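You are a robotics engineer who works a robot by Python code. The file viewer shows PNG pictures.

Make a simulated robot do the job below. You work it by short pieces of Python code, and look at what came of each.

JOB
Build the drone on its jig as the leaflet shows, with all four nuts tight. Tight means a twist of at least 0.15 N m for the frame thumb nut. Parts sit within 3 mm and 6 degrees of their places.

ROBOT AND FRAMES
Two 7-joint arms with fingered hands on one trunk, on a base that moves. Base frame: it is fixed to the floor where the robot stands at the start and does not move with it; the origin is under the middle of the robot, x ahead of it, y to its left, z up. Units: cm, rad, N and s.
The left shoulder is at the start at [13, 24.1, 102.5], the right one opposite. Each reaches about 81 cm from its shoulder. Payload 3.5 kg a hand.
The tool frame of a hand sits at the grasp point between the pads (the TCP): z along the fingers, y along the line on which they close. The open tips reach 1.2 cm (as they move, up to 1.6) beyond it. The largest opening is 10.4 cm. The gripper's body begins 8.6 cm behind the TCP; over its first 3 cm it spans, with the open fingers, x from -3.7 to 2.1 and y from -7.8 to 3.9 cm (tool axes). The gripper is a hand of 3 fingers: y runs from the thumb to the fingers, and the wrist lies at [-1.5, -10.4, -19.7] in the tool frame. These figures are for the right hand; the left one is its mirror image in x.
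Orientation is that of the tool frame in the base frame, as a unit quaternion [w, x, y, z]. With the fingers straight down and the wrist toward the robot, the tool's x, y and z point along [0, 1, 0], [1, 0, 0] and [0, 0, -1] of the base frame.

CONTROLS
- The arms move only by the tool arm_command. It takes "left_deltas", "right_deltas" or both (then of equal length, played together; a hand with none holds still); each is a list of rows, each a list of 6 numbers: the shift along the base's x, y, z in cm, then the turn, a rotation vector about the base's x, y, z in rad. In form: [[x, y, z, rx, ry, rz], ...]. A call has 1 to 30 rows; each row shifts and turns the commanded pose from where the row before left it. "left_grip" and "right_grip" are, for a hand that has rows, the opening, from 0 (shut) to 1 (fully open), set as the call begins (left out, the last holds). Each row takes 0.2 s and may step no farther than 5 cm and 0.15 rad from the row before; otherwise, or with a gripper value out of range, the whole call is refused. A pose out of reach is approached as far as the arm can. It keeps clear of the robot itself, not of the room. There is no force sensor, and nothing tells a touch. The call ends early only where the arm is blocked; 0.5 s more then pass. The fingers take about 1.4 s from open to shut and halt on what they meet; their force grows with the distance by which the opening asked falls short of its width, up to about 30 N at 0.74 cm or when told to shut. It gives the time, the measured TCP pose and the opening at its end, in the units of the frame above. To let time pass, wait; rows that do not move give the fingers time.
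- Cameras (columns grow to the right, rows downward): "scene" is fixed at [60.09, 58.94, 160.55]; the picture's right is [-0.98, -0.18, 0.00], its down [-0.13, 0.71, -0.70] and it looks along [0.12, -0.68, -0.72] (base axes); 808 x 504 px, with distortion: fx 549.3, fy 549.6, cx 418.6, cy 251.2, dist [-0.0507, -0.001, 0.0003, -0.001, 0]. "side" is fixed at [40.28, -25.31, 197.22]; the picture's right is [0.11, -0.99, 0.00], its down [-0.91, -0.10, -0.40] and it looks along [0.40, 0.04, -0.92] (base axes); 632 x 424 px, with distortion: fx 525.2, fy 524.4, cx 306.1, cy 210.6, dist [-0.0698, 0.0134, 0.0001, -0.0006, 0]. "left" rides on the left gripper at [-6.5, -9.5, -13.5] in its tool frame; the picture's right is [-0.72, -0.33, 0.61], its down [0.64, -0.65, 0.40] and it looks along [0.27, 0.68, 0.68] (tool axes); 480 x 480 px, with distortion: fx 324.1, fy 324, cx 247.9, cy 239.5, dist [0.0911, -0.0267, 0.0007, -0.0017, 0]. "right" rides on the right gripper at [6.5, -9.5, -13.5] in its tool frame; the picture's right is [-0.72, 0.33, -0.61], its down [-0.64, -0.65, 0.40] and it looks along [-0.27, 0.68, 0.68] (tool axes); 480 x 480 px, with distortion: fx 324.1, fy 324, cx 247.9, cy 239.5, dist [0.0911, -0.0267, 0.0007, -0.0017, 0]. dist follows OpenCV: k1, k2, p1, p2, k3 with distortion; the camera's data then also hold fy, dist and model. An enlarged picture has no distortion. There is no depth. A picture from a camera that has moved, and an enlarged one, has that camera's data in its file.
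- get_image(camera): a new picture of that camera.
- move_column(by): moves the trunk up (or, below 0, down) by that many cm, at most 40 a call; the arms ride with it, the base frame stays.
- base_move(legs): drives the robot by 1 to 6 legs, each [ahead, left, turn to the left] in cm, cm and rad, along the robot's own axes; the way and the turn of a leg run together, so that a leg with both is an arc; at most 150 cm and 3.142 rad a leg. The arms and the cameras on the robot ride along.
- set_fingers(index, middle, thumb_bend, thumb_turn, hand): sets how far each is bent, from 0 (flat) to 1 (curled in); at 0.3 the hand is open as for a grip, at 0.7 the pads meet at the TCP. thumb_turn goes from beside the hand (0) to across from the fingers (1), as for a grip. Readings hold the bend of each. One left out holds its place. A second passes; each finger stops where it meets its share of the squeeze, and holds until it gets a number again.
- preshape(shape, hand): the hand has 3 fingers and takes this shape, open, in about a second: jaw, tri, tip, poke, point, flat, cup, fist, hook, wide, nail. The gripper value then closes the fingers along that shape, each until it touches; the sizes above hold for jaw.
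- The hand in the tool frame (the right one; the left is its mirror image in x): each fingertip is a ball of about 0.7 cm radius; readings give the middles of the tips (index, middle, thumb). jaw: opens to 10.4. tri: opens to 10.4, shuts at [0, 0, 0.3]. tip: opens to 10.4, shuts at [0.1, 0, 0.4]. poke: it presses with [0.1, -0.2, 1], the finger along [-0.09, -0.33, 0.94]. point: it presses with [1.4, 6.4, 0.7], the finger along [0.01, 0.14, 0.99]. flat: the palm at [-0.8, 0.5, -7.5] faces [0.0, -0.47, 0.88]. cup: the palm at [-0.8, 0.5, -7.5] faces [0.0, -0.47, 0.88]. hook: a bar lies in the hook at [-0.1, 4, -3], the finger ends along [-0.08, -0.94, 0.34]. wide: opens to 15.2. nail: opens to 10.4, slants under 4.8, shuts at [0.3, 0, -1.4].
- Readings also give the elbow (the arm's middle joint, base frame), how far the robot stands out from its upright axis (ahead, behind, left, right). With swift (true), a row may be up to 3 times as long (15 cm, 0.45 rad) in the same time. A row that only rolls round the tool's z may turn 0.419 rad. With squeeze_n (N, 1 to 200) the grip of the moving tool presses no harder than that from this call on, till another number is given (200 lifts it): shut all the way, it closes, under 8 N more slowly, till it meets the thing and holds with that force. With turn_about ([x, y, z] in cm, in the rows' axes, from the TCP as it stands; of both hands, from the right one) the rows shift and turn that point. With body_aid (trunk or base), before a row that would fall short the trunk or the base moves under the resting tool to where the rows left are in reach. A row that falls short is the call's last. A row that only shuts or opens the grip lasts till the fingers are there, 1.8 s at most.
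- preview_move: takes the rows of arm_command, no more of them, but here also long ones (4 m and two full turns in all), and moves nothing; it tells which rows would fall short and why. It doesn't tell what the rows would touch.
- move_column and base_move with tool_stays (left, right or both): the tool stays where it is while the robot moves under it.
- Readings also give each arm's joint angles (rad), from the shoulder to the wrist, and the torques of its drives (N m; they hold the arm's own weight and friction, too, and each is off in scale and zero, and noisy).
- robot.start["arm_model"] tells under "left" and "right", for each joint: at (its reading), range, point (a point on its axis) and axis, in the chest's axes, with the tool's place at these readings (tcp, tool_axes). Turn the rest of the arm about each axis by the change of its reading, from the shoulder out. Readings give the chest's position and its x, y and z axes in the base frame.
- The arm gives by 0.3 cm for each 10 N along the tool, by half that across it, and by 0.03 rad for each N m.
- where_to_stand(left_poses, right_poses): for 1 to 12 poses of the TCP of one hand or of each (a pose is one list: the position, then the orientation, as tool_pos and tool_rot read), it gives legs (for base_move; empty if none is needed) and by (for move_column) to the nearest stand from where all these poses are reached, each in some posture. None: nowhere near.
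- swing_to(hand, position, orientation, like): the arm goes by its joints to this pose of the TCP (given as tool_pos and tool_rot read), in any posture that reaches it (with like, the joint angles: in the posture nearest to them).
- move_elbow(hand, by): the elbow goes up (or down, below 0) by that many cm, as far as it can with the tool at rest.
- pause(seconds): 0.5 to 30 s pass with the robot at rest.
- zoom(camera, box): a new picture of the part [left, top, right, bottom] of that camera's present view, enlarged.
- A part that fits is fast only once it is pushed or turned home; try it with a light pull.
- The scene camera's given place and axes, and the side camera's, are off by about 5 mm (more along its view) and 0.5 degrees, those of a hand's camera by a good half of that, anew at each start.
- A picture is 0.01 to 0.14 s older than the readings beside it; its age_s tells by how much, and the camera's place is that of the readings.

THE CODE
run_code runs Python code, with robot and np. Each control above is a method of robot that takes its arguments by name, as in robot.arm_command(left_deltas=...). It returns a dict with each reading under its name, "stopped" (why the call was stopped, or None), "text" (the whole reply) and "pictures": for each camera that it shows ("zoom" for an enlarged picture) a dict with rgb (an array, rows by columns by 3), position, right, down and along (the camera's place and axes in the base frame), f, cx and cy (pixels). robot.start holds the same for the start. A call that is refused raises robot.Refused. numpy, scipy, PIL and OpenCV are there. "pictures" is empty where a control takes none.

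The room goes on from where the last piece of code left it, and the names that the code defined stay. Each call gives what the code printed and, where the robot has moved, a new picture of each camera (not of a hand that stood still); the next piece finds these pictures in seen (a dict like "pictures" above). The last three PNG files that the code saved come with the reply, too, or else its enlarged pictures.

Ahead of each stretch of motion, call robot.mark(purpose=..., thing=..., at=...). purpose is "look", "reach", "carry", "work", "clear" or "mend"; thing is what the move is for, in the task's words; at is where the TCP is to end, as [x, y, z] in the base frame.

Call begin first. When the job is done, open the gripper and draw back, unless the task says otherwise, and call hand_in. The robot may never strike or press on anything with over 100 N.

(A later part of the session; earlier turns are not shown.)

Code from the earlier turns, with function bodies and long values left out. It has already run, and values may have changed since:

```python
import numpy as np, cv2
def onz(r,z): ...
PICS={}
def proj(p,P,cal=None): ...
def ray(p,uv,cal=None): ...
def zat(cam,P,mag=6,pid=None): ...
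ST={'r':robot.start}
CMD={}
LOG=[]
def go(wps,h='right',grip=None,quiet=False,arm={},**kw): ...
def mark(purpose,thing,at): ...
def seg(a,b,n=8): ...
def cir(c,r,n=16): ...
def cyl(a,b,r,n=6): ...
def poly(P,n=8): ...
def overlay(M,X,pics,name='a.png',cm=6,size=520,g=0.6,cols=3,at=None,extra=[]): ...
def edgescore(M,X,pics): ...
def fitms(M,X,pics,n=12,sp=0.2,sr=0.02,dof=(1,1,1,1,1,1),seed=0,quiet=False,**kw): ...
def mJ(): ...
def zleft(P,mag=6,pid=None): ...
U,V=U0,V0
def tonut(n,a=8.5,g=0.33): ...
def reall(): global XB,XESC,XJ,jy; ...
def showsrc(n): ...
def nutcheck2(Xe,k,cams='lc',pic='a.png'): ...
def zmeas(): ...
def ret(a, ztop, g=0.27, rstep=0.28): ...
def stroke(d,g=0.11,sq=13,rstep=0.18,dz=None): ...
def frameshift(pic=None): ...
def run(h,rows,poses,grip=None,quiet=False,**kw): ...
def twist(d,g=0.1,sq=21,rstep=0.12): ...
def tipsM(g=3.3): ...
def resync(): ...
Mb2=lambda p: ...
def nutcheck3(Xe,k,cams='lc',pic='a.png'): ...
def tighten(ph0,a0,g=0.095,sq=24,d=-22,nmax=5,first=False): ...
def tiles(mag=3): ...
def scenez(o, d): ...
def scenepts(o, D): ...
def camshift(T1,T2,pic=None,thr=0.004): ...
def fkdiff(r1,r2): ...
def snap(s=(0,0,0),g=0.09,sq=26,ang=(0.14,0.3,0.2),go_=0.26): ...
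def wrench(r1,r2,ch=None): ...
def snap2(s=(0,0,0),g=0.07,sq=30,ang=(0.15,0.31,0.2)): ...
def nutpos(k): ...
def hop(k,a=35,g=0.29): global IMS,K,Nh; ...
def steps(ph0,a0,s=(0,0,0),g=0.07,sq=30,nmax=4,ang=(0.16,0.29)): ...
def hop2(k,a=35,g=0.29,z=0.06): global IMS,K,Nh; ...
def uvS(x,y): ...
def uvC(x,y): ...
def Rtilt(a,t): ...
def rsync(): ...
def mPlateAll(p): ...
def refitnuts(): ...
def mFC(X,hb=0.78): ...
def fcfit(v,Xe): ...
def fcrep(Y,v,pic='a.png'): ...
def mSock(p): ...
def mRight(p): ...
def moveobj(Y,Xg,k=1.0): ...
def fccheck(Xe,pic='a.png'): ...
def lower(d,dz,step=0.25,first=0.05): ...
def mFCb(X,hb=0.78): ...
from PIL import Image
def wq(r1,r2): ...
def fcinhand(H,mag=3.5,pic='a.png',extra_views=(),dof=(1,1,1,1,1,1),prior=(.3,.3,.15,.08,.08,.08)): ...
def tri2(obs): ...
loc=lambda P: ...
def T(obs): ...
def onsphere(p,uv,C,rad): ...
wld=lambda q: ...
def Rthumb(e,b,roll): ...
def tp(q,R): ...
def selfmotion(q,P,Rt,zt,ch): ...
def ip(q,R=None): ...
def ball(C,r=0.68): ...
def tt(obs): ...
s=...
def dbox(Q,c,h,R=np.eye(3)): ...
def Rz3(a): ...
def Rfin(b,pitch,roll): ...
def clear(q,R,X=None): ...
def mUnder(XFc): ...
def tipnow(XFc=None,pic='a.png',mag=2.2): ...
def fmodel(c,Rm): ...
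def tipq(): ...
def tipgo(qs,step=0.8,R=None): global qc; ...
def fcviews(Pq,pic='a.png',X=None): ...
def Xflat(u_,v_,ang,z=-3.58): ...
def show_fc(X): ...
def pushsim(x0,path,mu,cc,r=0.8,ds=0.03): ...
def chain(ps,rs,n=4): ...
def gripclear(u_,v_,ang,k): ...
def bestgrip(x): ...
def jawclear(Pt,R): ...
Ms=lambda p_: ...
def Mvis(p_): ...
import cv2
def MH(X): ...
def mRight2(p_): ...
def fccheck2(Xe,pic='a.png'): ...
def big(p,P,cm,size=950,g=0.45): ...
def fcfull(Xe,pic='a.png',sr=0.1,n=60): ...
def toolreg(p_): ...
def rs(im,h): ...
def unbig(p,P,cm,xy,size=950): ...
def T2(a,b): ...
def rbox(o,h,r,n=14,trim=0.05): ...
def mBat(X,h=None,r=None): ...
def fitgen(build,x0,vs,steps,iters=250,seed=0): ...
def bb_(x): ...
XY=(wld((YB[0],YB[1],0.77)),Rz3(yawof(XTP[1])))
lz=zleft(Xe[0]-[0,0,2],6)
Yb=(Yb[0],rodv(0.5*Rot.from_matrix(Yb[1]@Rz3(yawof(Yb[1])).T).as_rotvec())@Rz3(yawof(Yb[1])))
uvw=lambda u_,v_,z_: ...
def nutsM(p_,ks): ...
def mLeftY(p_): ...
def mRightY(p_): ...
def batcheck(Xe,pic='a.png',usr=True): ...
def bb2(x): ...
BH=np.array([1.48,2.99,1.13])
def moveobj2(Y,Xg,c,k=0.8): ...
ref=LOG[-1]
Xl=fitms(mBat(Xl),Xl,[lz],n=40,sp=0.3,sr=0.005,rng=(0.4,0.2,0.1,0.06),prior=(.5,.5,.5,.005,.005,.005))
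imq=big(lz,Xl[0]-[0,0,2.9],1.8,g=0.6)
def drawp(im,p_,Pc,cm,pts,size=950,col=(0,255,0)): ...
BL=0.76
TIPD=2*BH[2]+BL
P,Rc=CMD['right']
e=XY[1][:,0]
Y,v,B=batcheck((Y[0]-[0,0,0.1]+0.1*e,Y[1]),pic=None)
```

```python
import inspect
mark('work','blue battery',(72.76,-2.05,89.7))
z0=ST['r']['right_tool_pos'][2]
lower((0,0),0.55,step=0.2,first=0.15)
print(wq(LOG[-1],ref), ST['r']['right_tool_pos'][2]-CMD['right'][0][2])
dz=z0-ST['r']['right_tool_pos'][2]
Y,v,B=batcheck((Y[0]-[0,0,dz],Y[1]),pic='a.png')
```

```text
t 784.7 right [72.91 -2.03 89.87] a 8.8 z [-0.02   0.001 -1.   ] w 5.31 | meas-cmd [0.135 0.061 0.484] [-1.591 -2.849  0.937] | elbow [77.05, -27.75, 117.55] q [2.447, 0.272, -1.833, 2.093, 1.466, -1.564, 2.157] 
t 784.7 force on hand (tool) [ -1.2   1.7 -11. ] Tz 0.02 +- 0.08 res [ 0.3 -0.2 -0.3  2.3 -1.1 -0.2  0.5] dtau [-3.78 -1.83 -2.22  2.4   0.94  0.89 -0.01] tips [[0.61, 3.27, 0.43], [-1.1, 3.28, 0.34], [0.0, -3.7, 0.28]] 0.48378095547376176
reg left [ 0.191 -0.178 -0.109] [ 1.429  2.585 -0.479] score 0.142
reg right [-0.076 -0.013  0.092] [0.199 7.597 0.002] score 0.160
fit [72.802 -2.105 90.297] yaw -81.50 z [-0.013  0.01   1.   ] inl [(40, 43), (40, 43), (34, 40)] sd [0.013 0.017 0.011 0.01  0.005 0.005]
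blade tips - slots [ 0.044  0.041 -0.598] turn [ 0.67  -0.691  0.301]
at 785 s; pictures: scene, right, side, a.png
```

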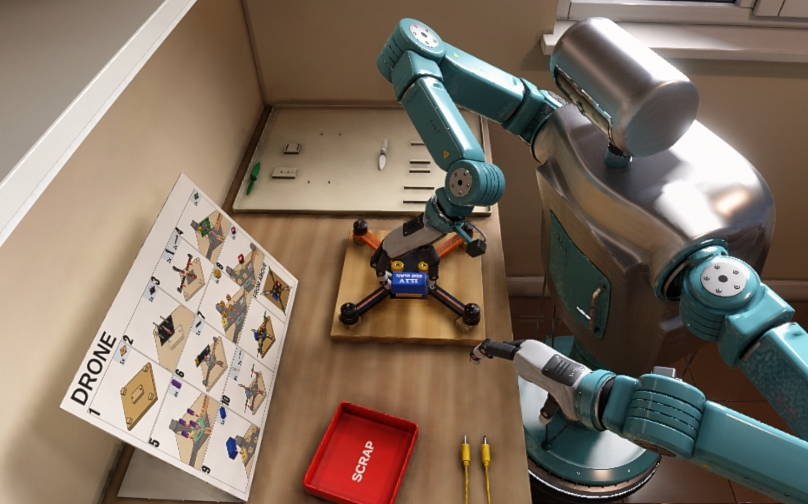

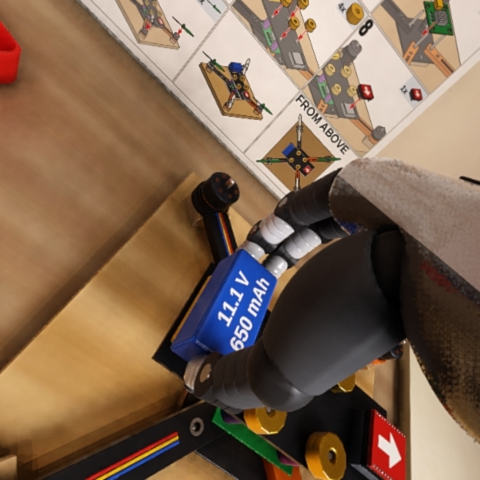

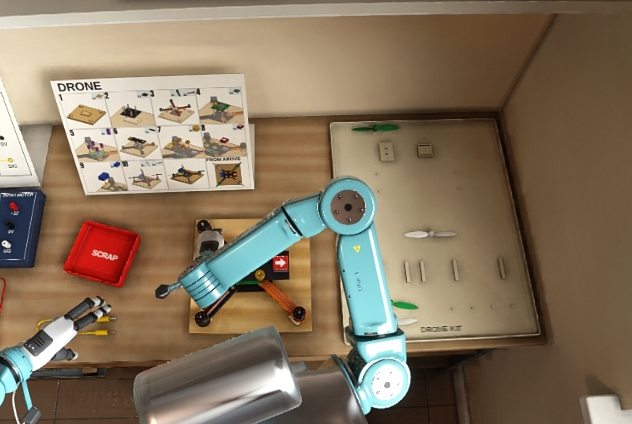

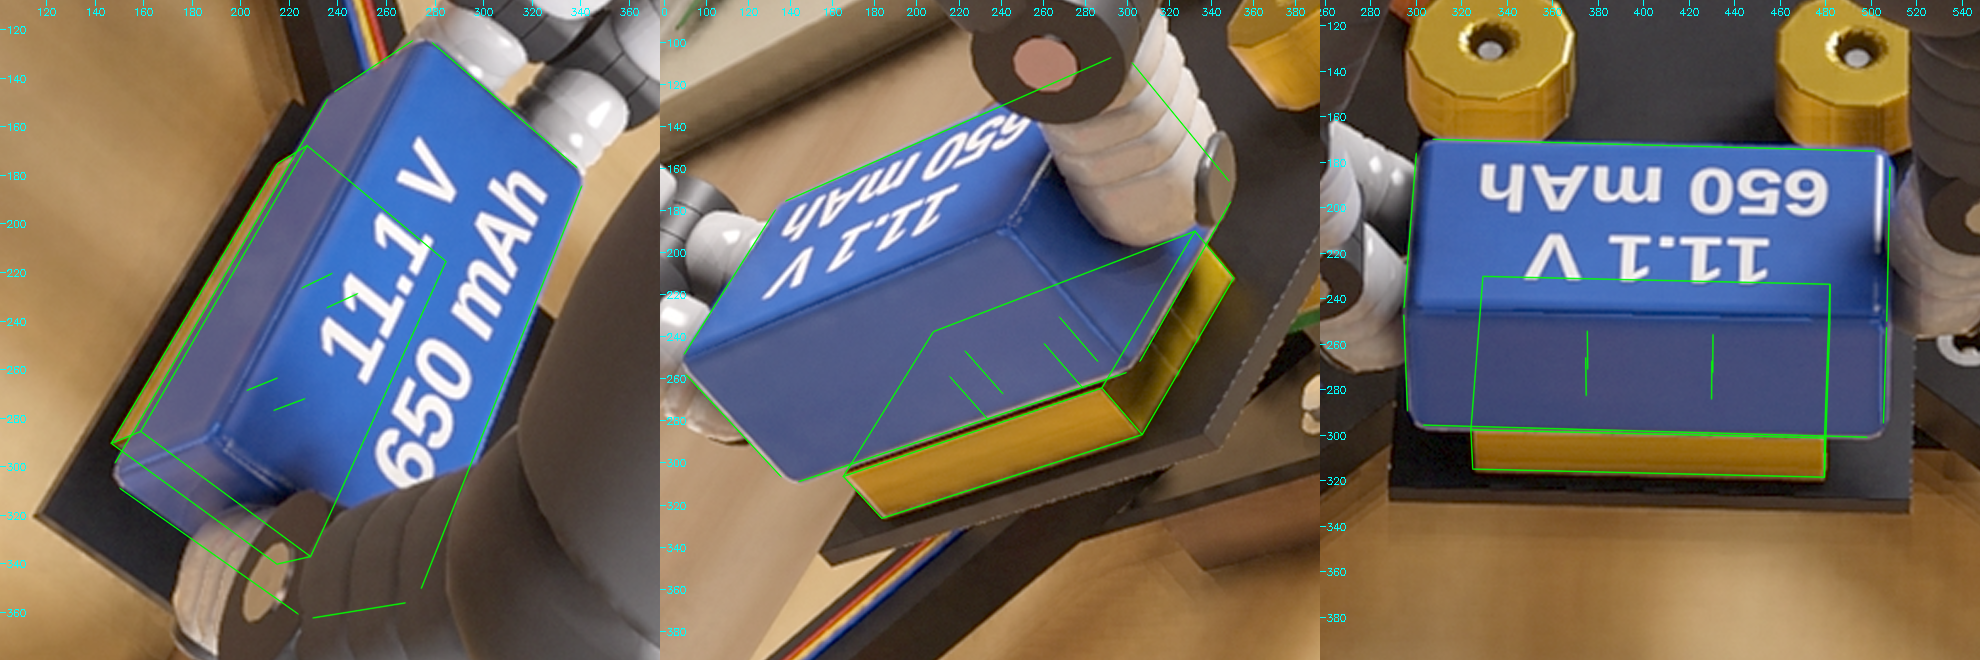

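```python
z0=ST['r']['right_tool_pos'][2]
lower((-0.04,0.02),0.5,step=0.2,first=0.15)
print(wq(LOG[-1],ref), ST['r']['right_tool_pos'][2]-CMD['right'][0][2])
dz=z0-ST['r']['right_tool_pos'][2]
Y,v,B=batcheck((Y[0]-[0,0,dz],Y[1]),pic='a.png')
```

```text
t 785.6 right [72.93 -1.98 89.64] a 8.8 z [-0.017  0.004 -1.   ] w 5.32 | meas-cmd [0.195 0.091 0.754] [ 1.444 -5.455  0.898] | elbow [76.91, -28.15, 117.52] q [2.442, 0.272, -1.836, 2.094, 1.457, -1.562, 2.159] 
t 785.6 force on hand (tool) [ -1.6  -0.4 -17.6] Tz -0.02 +- 0.08 res [-0.3  1.4  0.2  1.6 -0.6  0.2  0.3] dtau [-6.26 -1.29 -3.9   2.57  1.27  1.14 -0.07] tips [[0.6, 3.18, 0.49], [-1.16, 3.33, 0.32], [0.0, -3.7, 0.28]] 0.7537809554737436
reg left [ 0.142 -0.212 -0.064] [ 0.281  5.232 -2.41 ] score 0.142
reg right [ 0.017 -0.025  0.102] [6.432 5.43  1.803] score 0.156
fit [72.808 -2.132 90.184] yaw -81.48 z [-0.007 -0.005  1.   ] inl [(39, 42), (40, 42), (34, 39)] sd [0.012 0.018 0.012 0.01  0.005 0.005]
blade tips - slots [ 0.023  0.03  -0.711] turn [0.432 0.226 0.315]
at 786 s; pictures: scene, side, a.png
```

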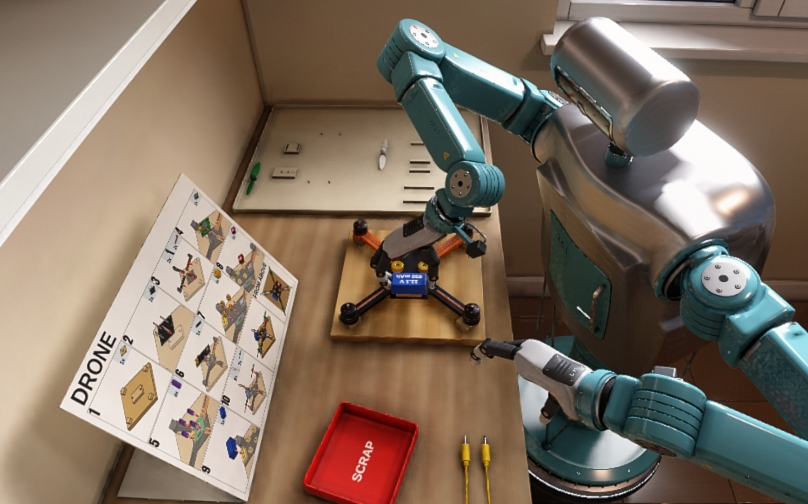

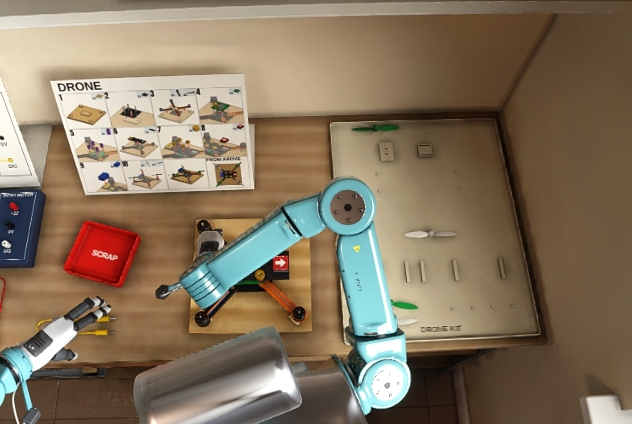

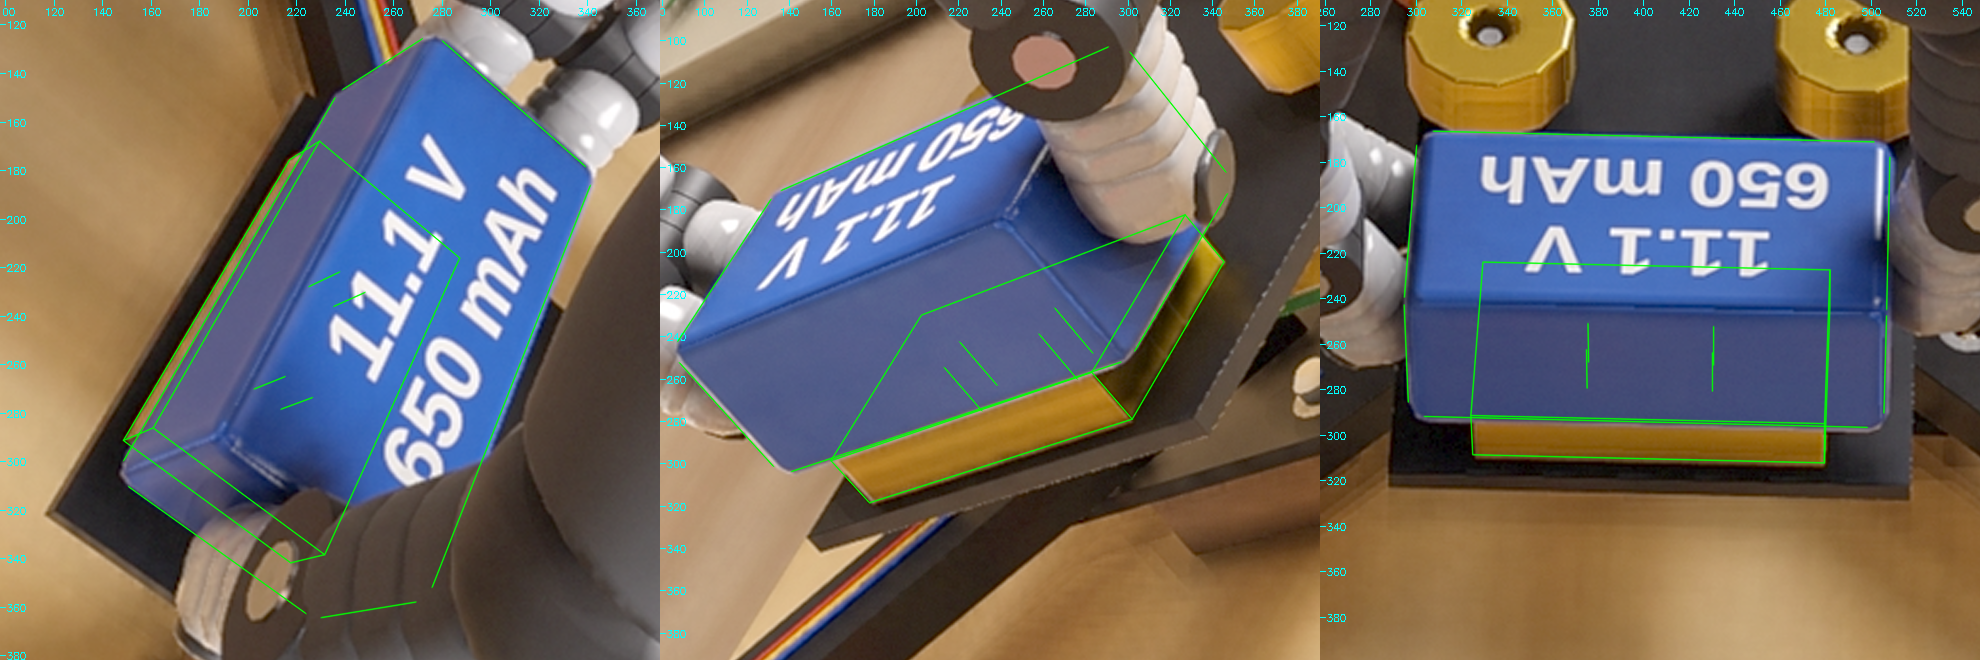

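```python
C=XY[0]
p=zleft(XY[0]+XY[1]@[-1.2,0,0],6)
im=big(p,XY[0]+XY[1]@[-1.2,0,0],3.2,1000,0.6)
print(type(im))
try:
    im.save('a.png')
except Exception as e:
    print(e); from PIL import Image; Image.fromarray(im).save('a.png')
print(XY, BL, TIPD)
```

```text
<class 'numpy.ndarray'>
'numpy.ndarray' object has no attribute 'save'
(array([72.796, -2.098, 87.875]), array([[ 0.143,  0.99 ,  0.   ],
       [-0.99 ,  0.143, -0.   ],
       [-0.   ,  0.   ,  1.   ]])) 0.76 3.0199999999999996
at 786 s; pictures: a.png
```

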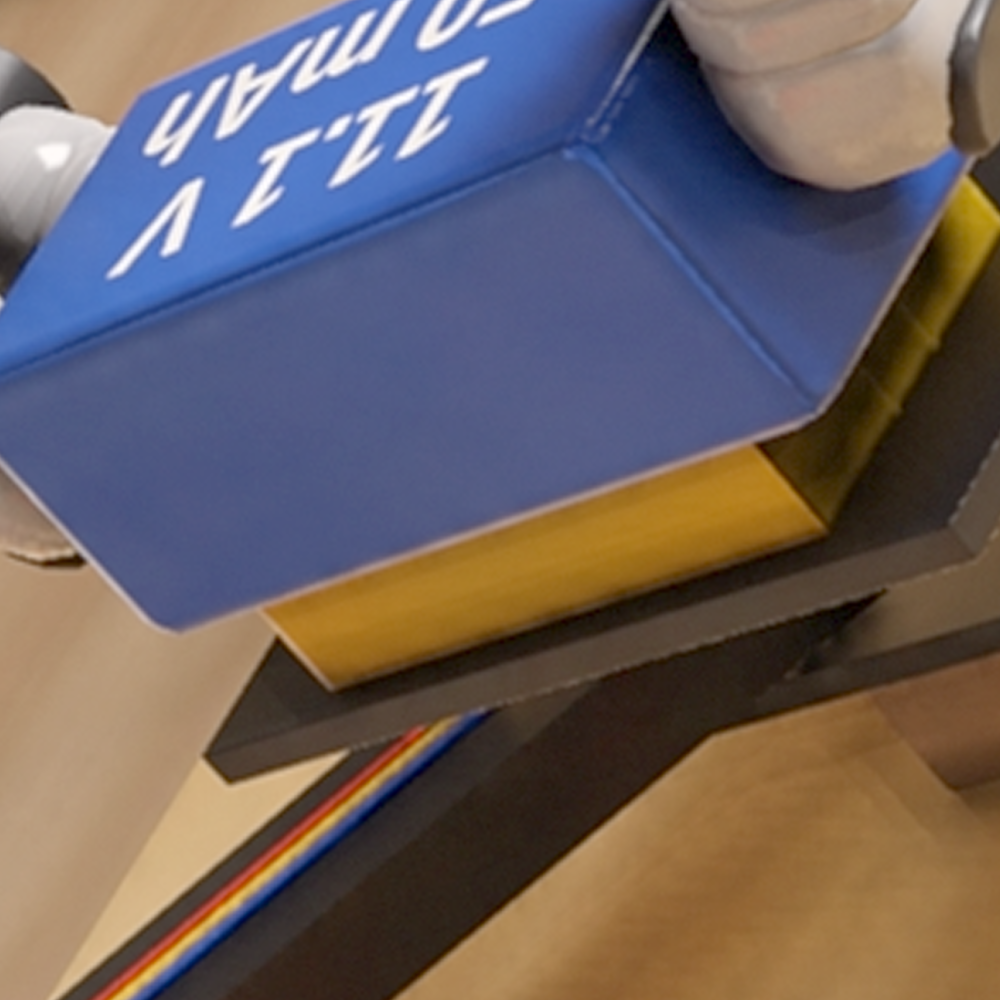

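```python
z0=ST['r']['right_tool_pos'][2]
lower((-0.03,-0.02),0.22,step=0.2,first=0.11)
print(wq(LOG[-1],ref), ST['r']['right_tool_pos'][2]-CMD['right'][0][2])
Y,v,B=batcheck((Y[0]-[0,0,0.02],Y[1]),pic=None)
```

```text
t 786.5 right [72.77 -2.05 89.53] a 8.6 z [-0.015  0.007 -1.   ] w 5.37 | meas-cmd [0.065 0.041 0.864] [ 4.447 -8.055 -1.961] | elbow [77.12, -27.82, 117.55] q [2.438, 0.272, -1.838, 2.098, 1.452, -1.562, 2.169] 
t 786.5 force on hand (tool) [ -1.    1.6 -20.5] Tz 0.01 +- 0.08 res [-0.3 -0.6  0.2  1.4 -0.8 -0.4  0.4] dtau [-7.53 -2.99 -4.46  3.45  1.87  1.3  -0.13] tips [[0.54, 3.17, 0.27], [-1.09, 3.3, 0.31], [0.0, -3.7, 0.28]] 0.8637809554737572
reg left [ 0.123 -0.198 -0.064] [ 0.353  5.009 -2.168] score 0.140
reg right [ 0.137 -0.005  0.145] [1.566 6.225 2.876] score 0.155
fit [72.794 -2.114 90.193] yaw -81.54 z [-0.007  0.     1.   ] inl [(39, 40), (42, 46), (39, 40)] sd [0.012 0.017 0.012 0.01  0.005 0.006]
blade tips - slots [ 0.018  0.017 -0.702] turn [ 0.397 -0.062  0.253]
at 787 s; pictures: scene, side, 2901_zoom.png, 2902_zoom.png, 2903_zoom.png
```

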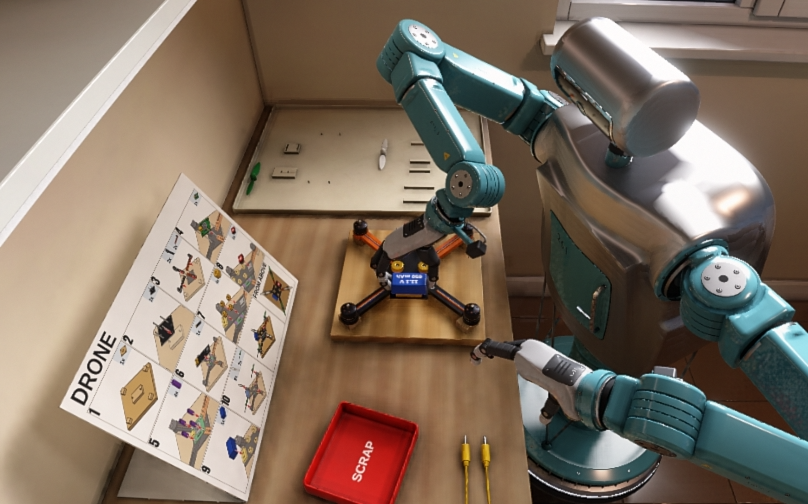

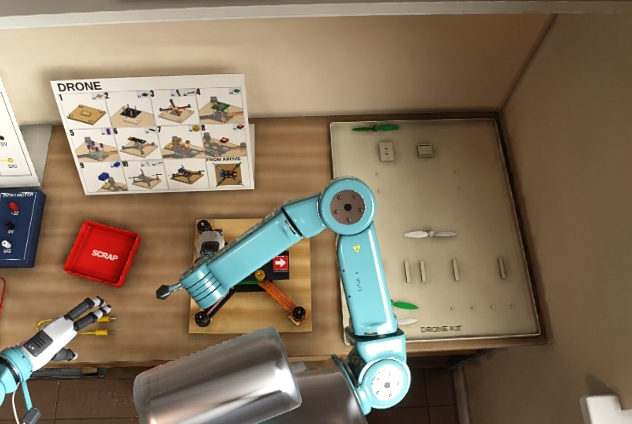

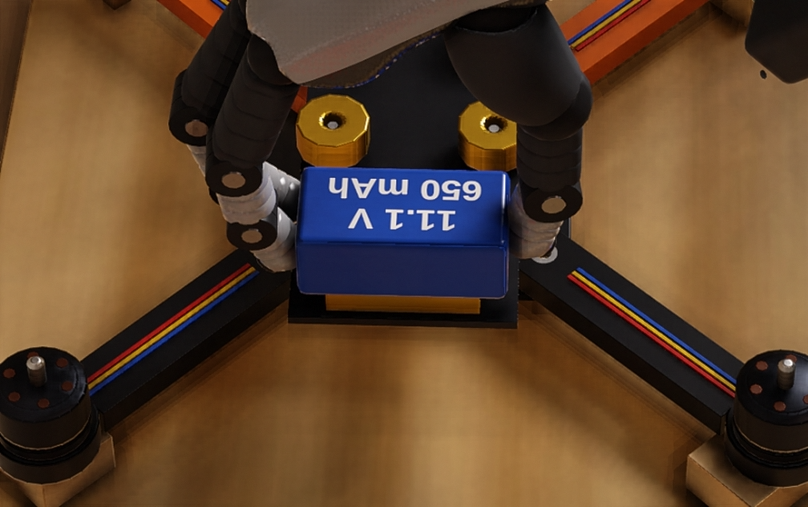

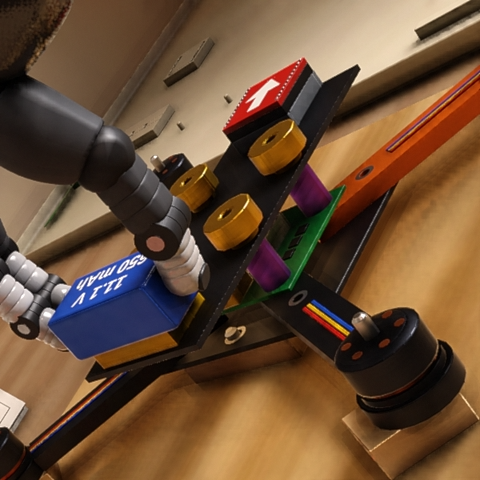

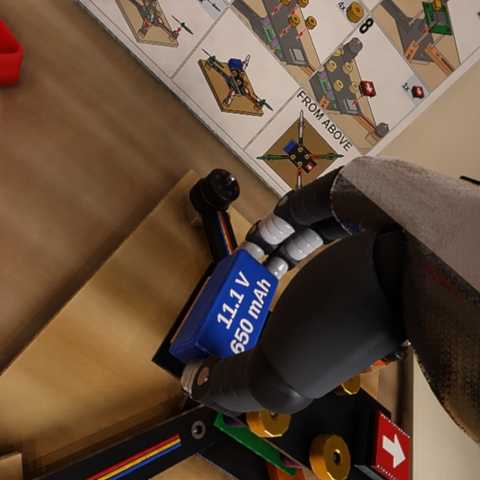

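```python
from PIL import Image
G1=np.array([116.2,-35.2,81.3]); W1=np.array([88.3,-49.9,81.3])
ims=[]
for P in (G1,W1):
    row=[]
    for c in ('side','scene'):
        p=zat(c,P,6); row.append(big(p,P,8,800,0.8))
    ims.append(np.concatenate(row,1))
Image.fromarray(np.concatenate(ims,0)).save('a.png')
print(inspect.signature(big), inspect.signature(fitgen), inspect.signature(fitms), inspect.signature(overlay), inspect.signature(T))
print([k for k in PICS.keys()])
```

```text
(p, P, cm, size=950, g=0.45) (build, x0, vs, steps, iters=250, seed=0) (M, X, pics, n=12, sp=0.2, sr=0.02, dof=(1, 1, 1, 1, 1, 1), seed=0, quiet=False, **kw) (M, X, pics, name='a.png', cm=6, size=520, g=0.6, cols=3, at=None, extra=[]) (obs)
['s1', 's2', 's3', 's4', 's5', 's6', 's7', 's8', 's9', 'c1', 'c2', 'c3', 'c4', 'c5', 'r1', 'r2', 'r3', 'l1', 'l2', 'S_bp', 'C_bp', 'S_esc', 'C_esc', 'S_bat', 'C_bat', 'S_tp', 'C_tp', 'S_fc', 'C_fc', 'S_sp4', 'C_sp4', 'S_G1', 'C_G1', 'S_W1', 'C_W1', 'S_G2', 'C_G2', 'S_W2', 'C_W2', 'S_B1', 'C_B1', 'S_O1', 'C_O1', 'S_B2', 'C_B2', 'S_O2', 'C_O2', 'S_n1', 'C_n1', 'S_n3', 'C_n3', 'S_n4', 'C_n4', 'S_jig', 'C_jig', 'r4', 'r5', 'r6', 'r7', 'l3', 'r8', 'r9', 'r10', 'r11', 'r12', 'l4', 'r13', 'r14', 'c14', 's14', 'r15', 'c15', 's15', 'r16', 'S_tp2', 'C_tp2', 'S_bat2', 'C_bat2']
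at 787 s; pictures: a.png
```

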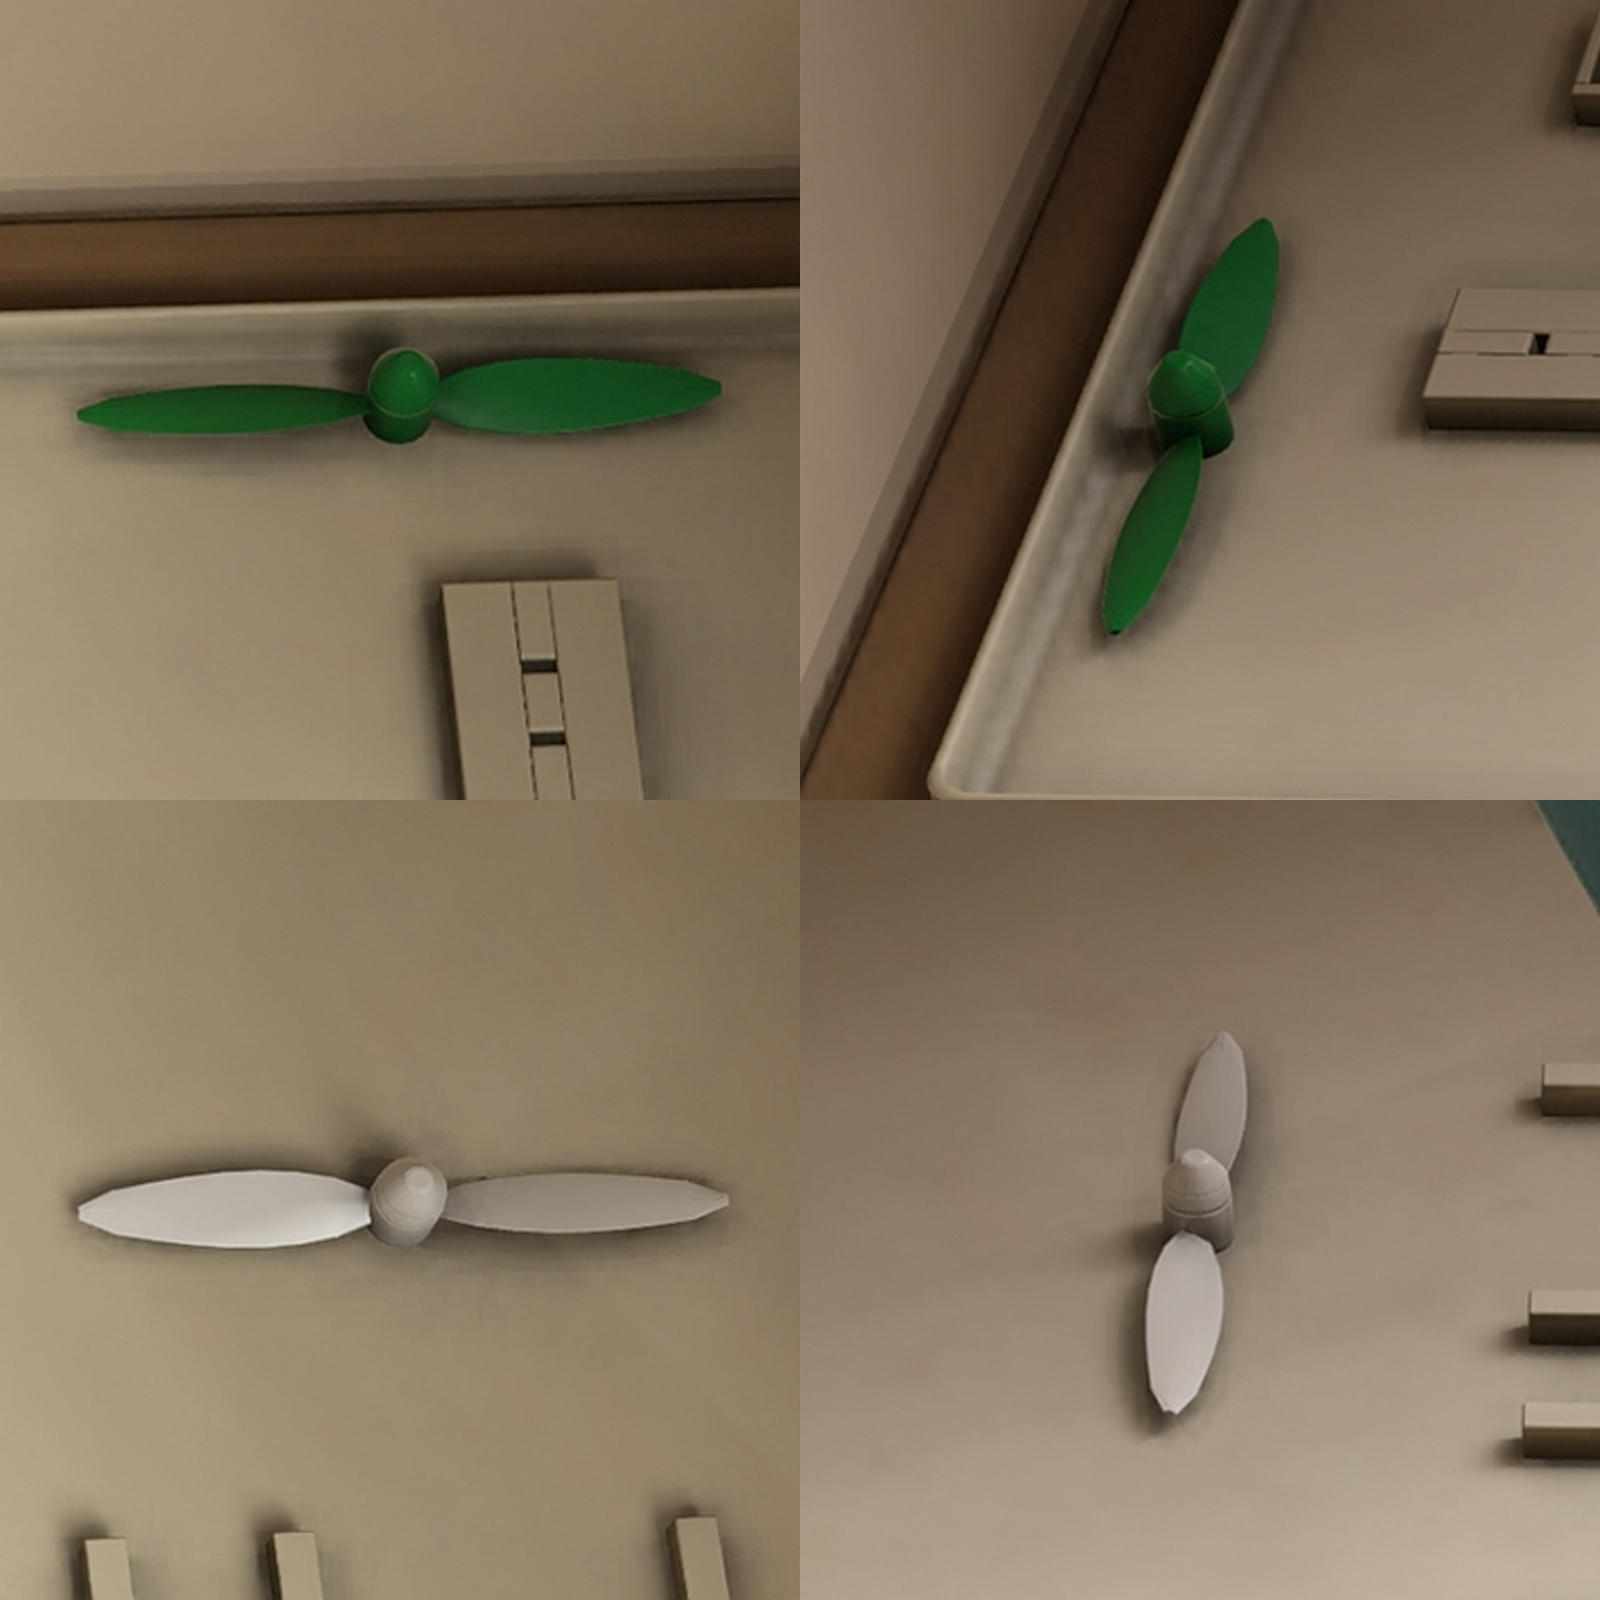

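```python
PP={}
for nm,P in (('G1',G1),('W1',W1)):
    PP[nm]=[zat(c,P,6) for c in ('side','scene')]
```

```text
at 787 s; pictures: 2910_zoom.png, 2911_zoom.png, 2912_zoom.png
```

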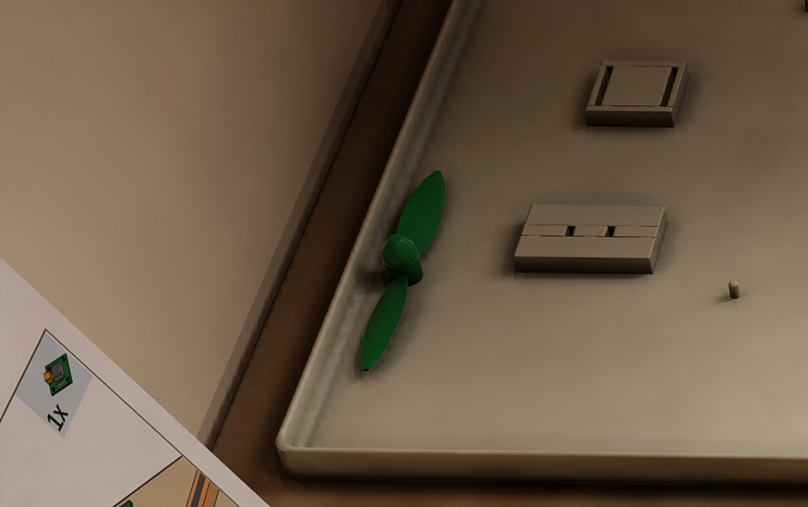

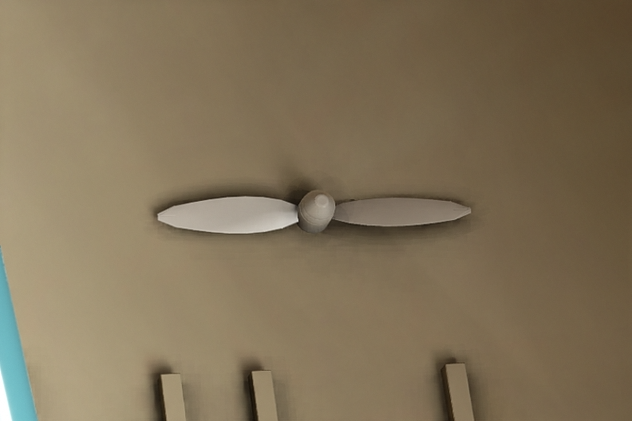

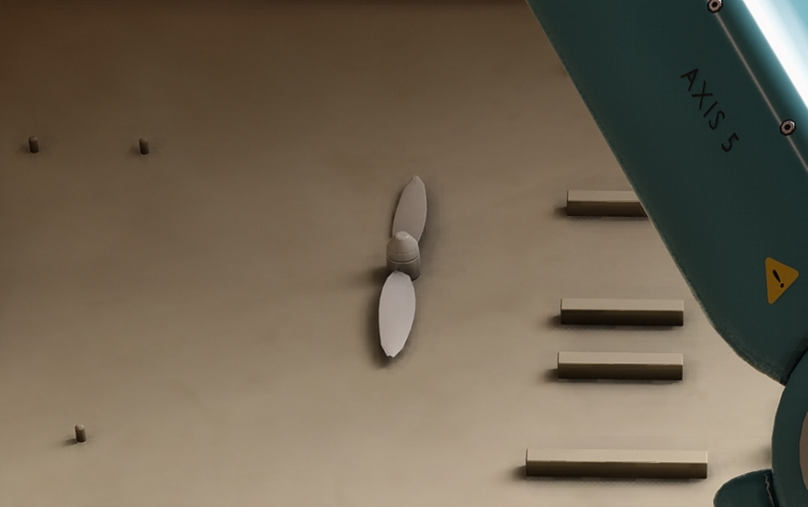

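```python
def TT(nm,P,a,b):
    s,c=PP[nm]; return T([(s,unbig(s,P,8,a,800)),(c,unbig(c,P,8,b,800))])
for nm,P,pts in (('G1',G1,[((78,414),(314,633)),((721,386),(465,218)),((408,357),(378,354))]),('W1',W1,[((80,412),(371,613)),((728,399),(423,233)),((419,381),(394,357))])):
    o=[TT(nm,P,a,b) for a,b in pts]; print(nm,o)
ims=[]
for nm,P in (('G1',G1),('W1',W1)):
    ims.append(np.concatenate([big(p,P,2.0,800,0.6) for p in PP[nm]],1))
Image.fromarray(np.concatenate(ims,0)).save('a.png')
```

```text
G1 [array([115.494, -28.968,  80.768]), array([117.513, -41.505,  80.843]), array([116.439, -35.205,  82.379])]
W1 [array([ 87.556, -43.811,  80.731]), array([ 89.278, -56.385,  80.772]), array([ 88.399, -50.078,  82.167])]
at 787 s; pictures: a.png
```

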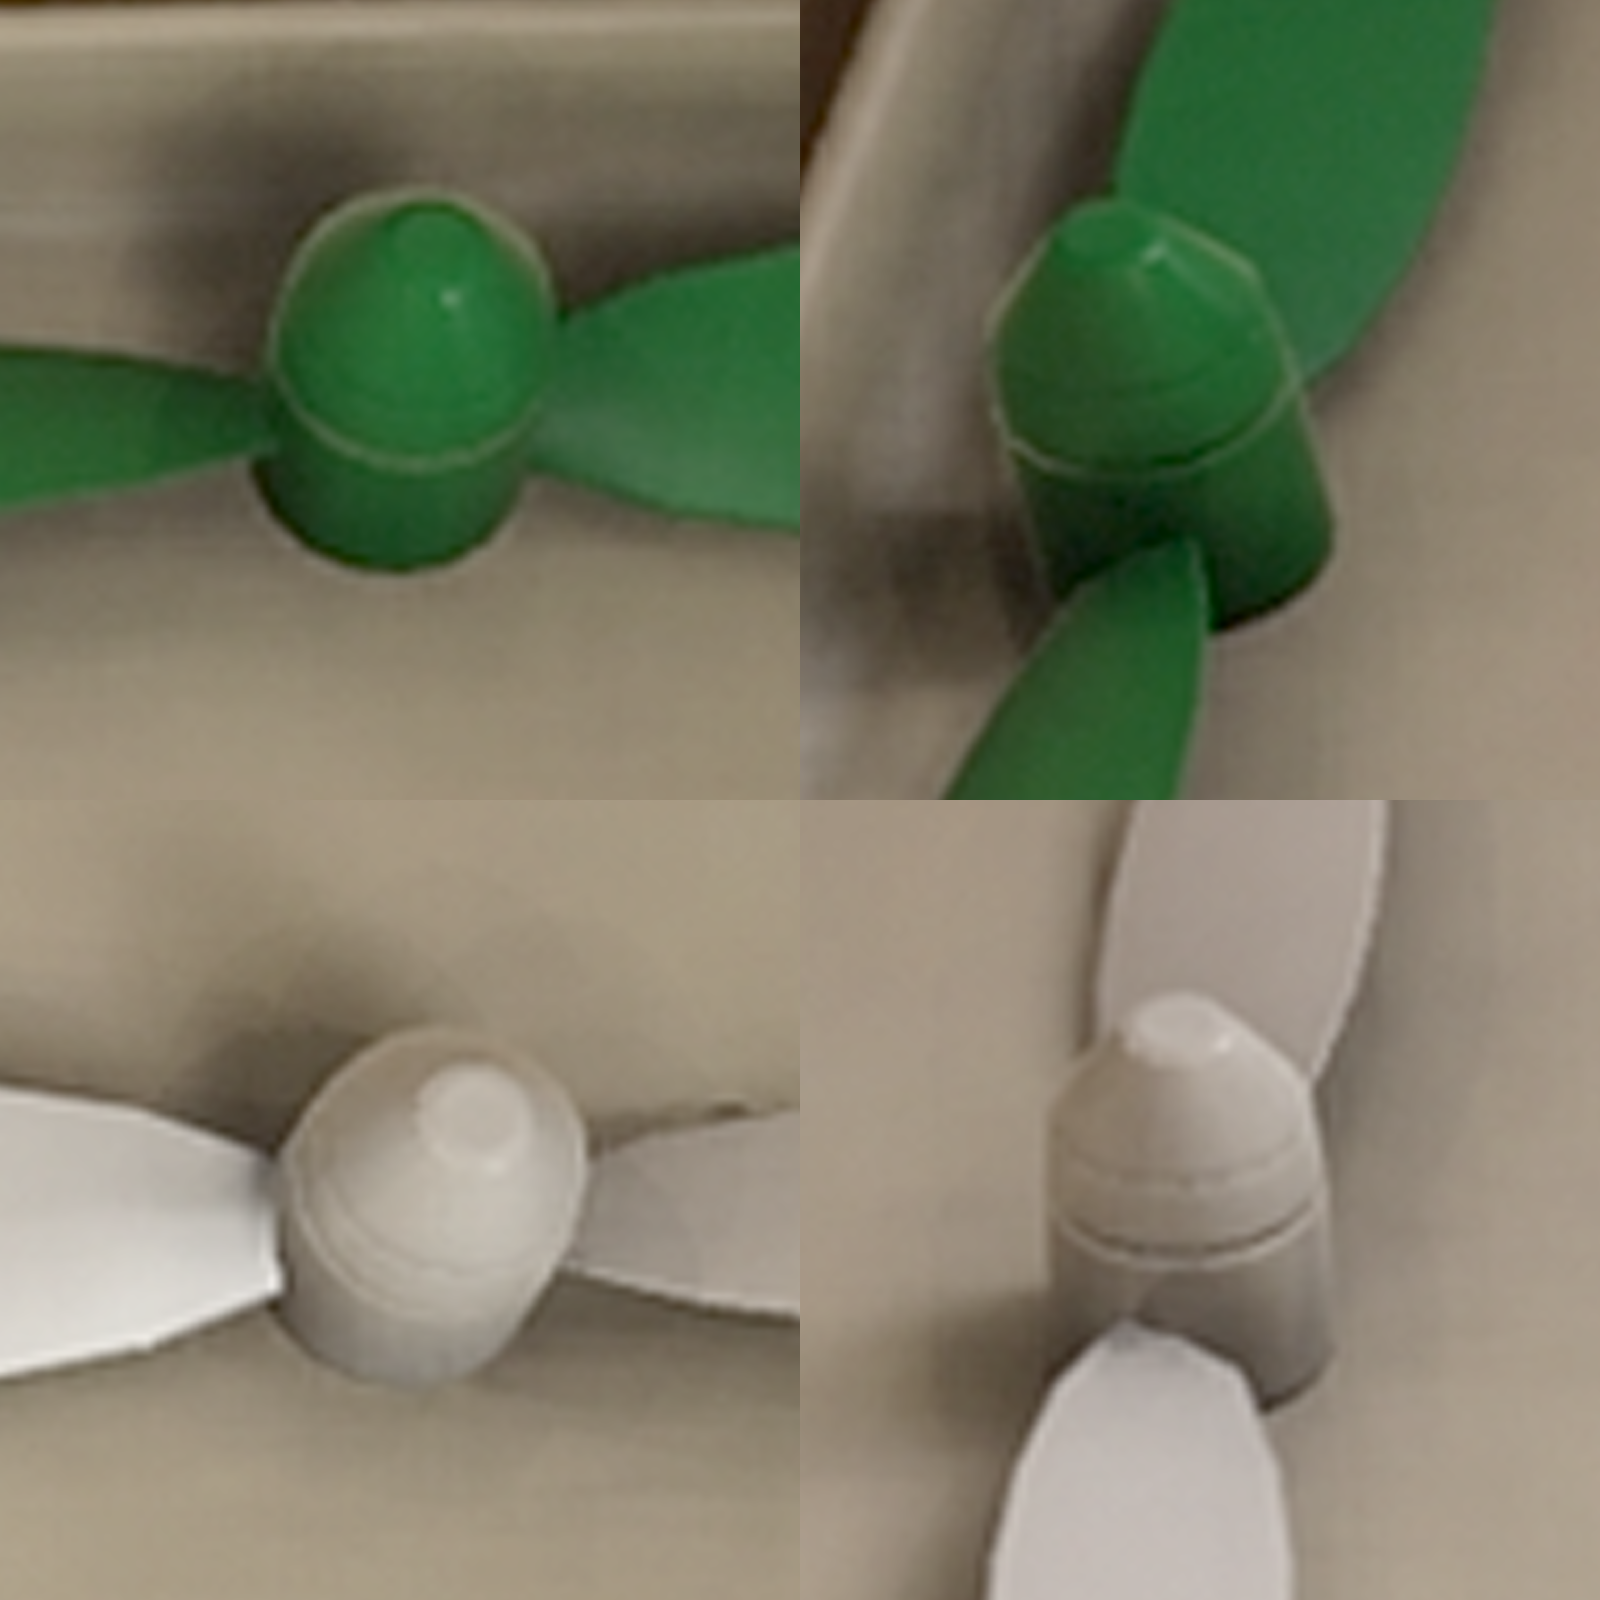

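```python
import types
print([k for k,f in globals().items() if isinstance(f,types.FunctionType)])
print(cyl((0,0,0),(0,0,1),0.7), seg((0,0,0),(1,0,0),3), type(cir((0,0,0),1)), type(poly([(0,0,0),(1,0,0),(1,1,0)],2)))
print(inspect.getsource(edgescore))
s,c=PP['G1']
def onz(p,uv,z):
    o,d=ray(p,uv)[:2]; return o+d*(z-o[2])/d[2]
for nm,xy,z in (('wall foot',(100,362),80.33),('wall foot',(700,345),80.33),('rim top inner',(100,322),81.5),('rim top outer',(100,308),81.5)):
    P=onz(s,unbig(s,G1,8,xy,800),z); print(nm,P,U[:2]@P[:2],V[:2]@P[:2])
```

```text
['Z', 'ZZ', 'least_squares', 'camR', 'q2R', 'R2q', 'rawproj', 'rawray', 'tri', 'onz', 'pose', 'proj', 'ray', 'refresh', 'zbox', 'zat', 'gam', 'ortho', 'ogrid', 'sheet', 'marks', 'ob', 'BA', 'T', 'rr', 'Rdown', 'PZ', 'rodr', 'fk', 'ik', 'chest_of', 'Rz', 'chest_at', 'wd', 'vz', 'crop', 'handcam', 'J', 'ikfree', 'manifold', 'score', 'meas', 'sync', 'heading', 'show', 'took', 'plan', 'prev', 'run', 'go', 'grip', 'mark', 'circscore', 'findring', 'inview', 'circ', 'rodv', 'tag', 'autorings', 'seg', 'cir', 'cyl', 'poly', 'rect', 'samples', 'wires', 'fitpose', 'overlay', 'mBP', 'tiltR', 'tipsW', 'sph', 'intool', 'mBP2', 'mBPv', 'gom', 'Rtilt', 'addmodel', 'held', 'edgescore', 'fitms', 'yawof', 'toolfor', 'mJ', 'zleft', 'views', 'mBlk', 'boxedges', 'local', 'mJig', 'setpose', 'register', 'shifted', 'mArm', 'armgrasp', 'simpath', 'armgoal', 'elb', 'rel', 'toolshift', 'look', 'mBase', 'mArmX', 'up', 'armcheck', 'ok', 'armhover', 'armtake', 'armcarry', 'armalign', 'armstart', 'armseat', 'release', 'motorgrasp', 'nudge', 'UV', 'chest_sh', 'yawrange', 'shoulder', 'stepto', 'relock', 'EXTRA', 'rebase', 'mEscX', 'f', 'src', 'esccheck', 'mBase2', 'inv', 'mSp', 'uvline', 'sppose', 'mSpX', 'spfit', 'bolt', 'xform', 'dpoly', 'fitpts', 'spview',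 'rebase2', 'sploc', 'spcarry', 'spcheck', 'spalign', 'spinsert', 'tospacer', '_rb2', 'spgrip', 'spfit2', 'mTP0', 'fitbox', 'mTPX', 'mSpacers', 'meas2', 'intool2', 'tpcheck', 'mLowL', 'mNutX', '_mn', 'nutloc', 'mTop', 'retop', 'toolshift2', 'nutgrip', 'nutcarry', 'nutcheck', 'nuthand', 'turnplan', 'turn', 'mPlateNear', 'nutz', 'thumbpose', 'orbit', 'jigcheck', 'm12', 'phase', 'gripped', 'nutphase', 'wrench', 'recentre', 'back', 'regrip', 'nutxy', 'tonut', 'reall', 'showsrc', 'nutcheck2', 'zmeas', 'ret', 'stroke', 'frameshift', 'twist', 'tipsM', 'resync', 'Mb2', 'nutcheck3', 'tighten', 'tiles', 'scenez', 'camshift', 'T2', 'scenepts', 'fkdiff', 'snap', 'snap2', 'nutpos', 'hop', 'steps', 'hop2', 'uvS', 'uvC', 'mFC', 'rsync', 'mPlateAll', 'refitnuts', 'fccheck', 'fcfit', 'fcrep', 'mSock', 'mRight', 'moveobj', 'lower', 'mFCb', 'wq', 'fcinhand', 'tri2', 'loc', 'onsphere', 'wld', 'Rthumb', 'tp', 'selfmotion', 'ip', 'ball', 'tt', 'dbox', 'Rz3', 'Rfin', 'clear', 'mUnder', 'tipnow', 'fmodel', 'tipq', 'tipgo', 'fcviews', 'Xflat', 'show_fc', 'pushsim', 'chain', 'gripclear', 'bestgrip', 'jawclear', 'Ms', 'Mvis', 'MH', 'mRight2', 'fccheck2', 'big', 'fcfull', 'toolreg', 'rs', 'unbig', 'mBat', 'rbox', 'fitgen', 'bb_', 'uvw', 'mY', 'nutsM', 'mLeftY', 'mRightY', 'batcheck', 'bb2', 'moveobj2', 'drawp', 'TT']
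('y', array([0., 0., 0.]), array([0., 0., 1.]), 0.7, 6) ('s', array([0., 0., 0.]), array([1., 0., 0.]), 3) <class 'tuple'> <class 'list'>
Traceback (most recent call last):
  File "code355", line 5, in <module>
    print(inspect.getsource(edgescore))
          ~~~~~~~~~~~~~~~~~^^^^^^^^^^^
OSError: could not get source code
at 787 s; pictures: none, as the robot has not moved
```

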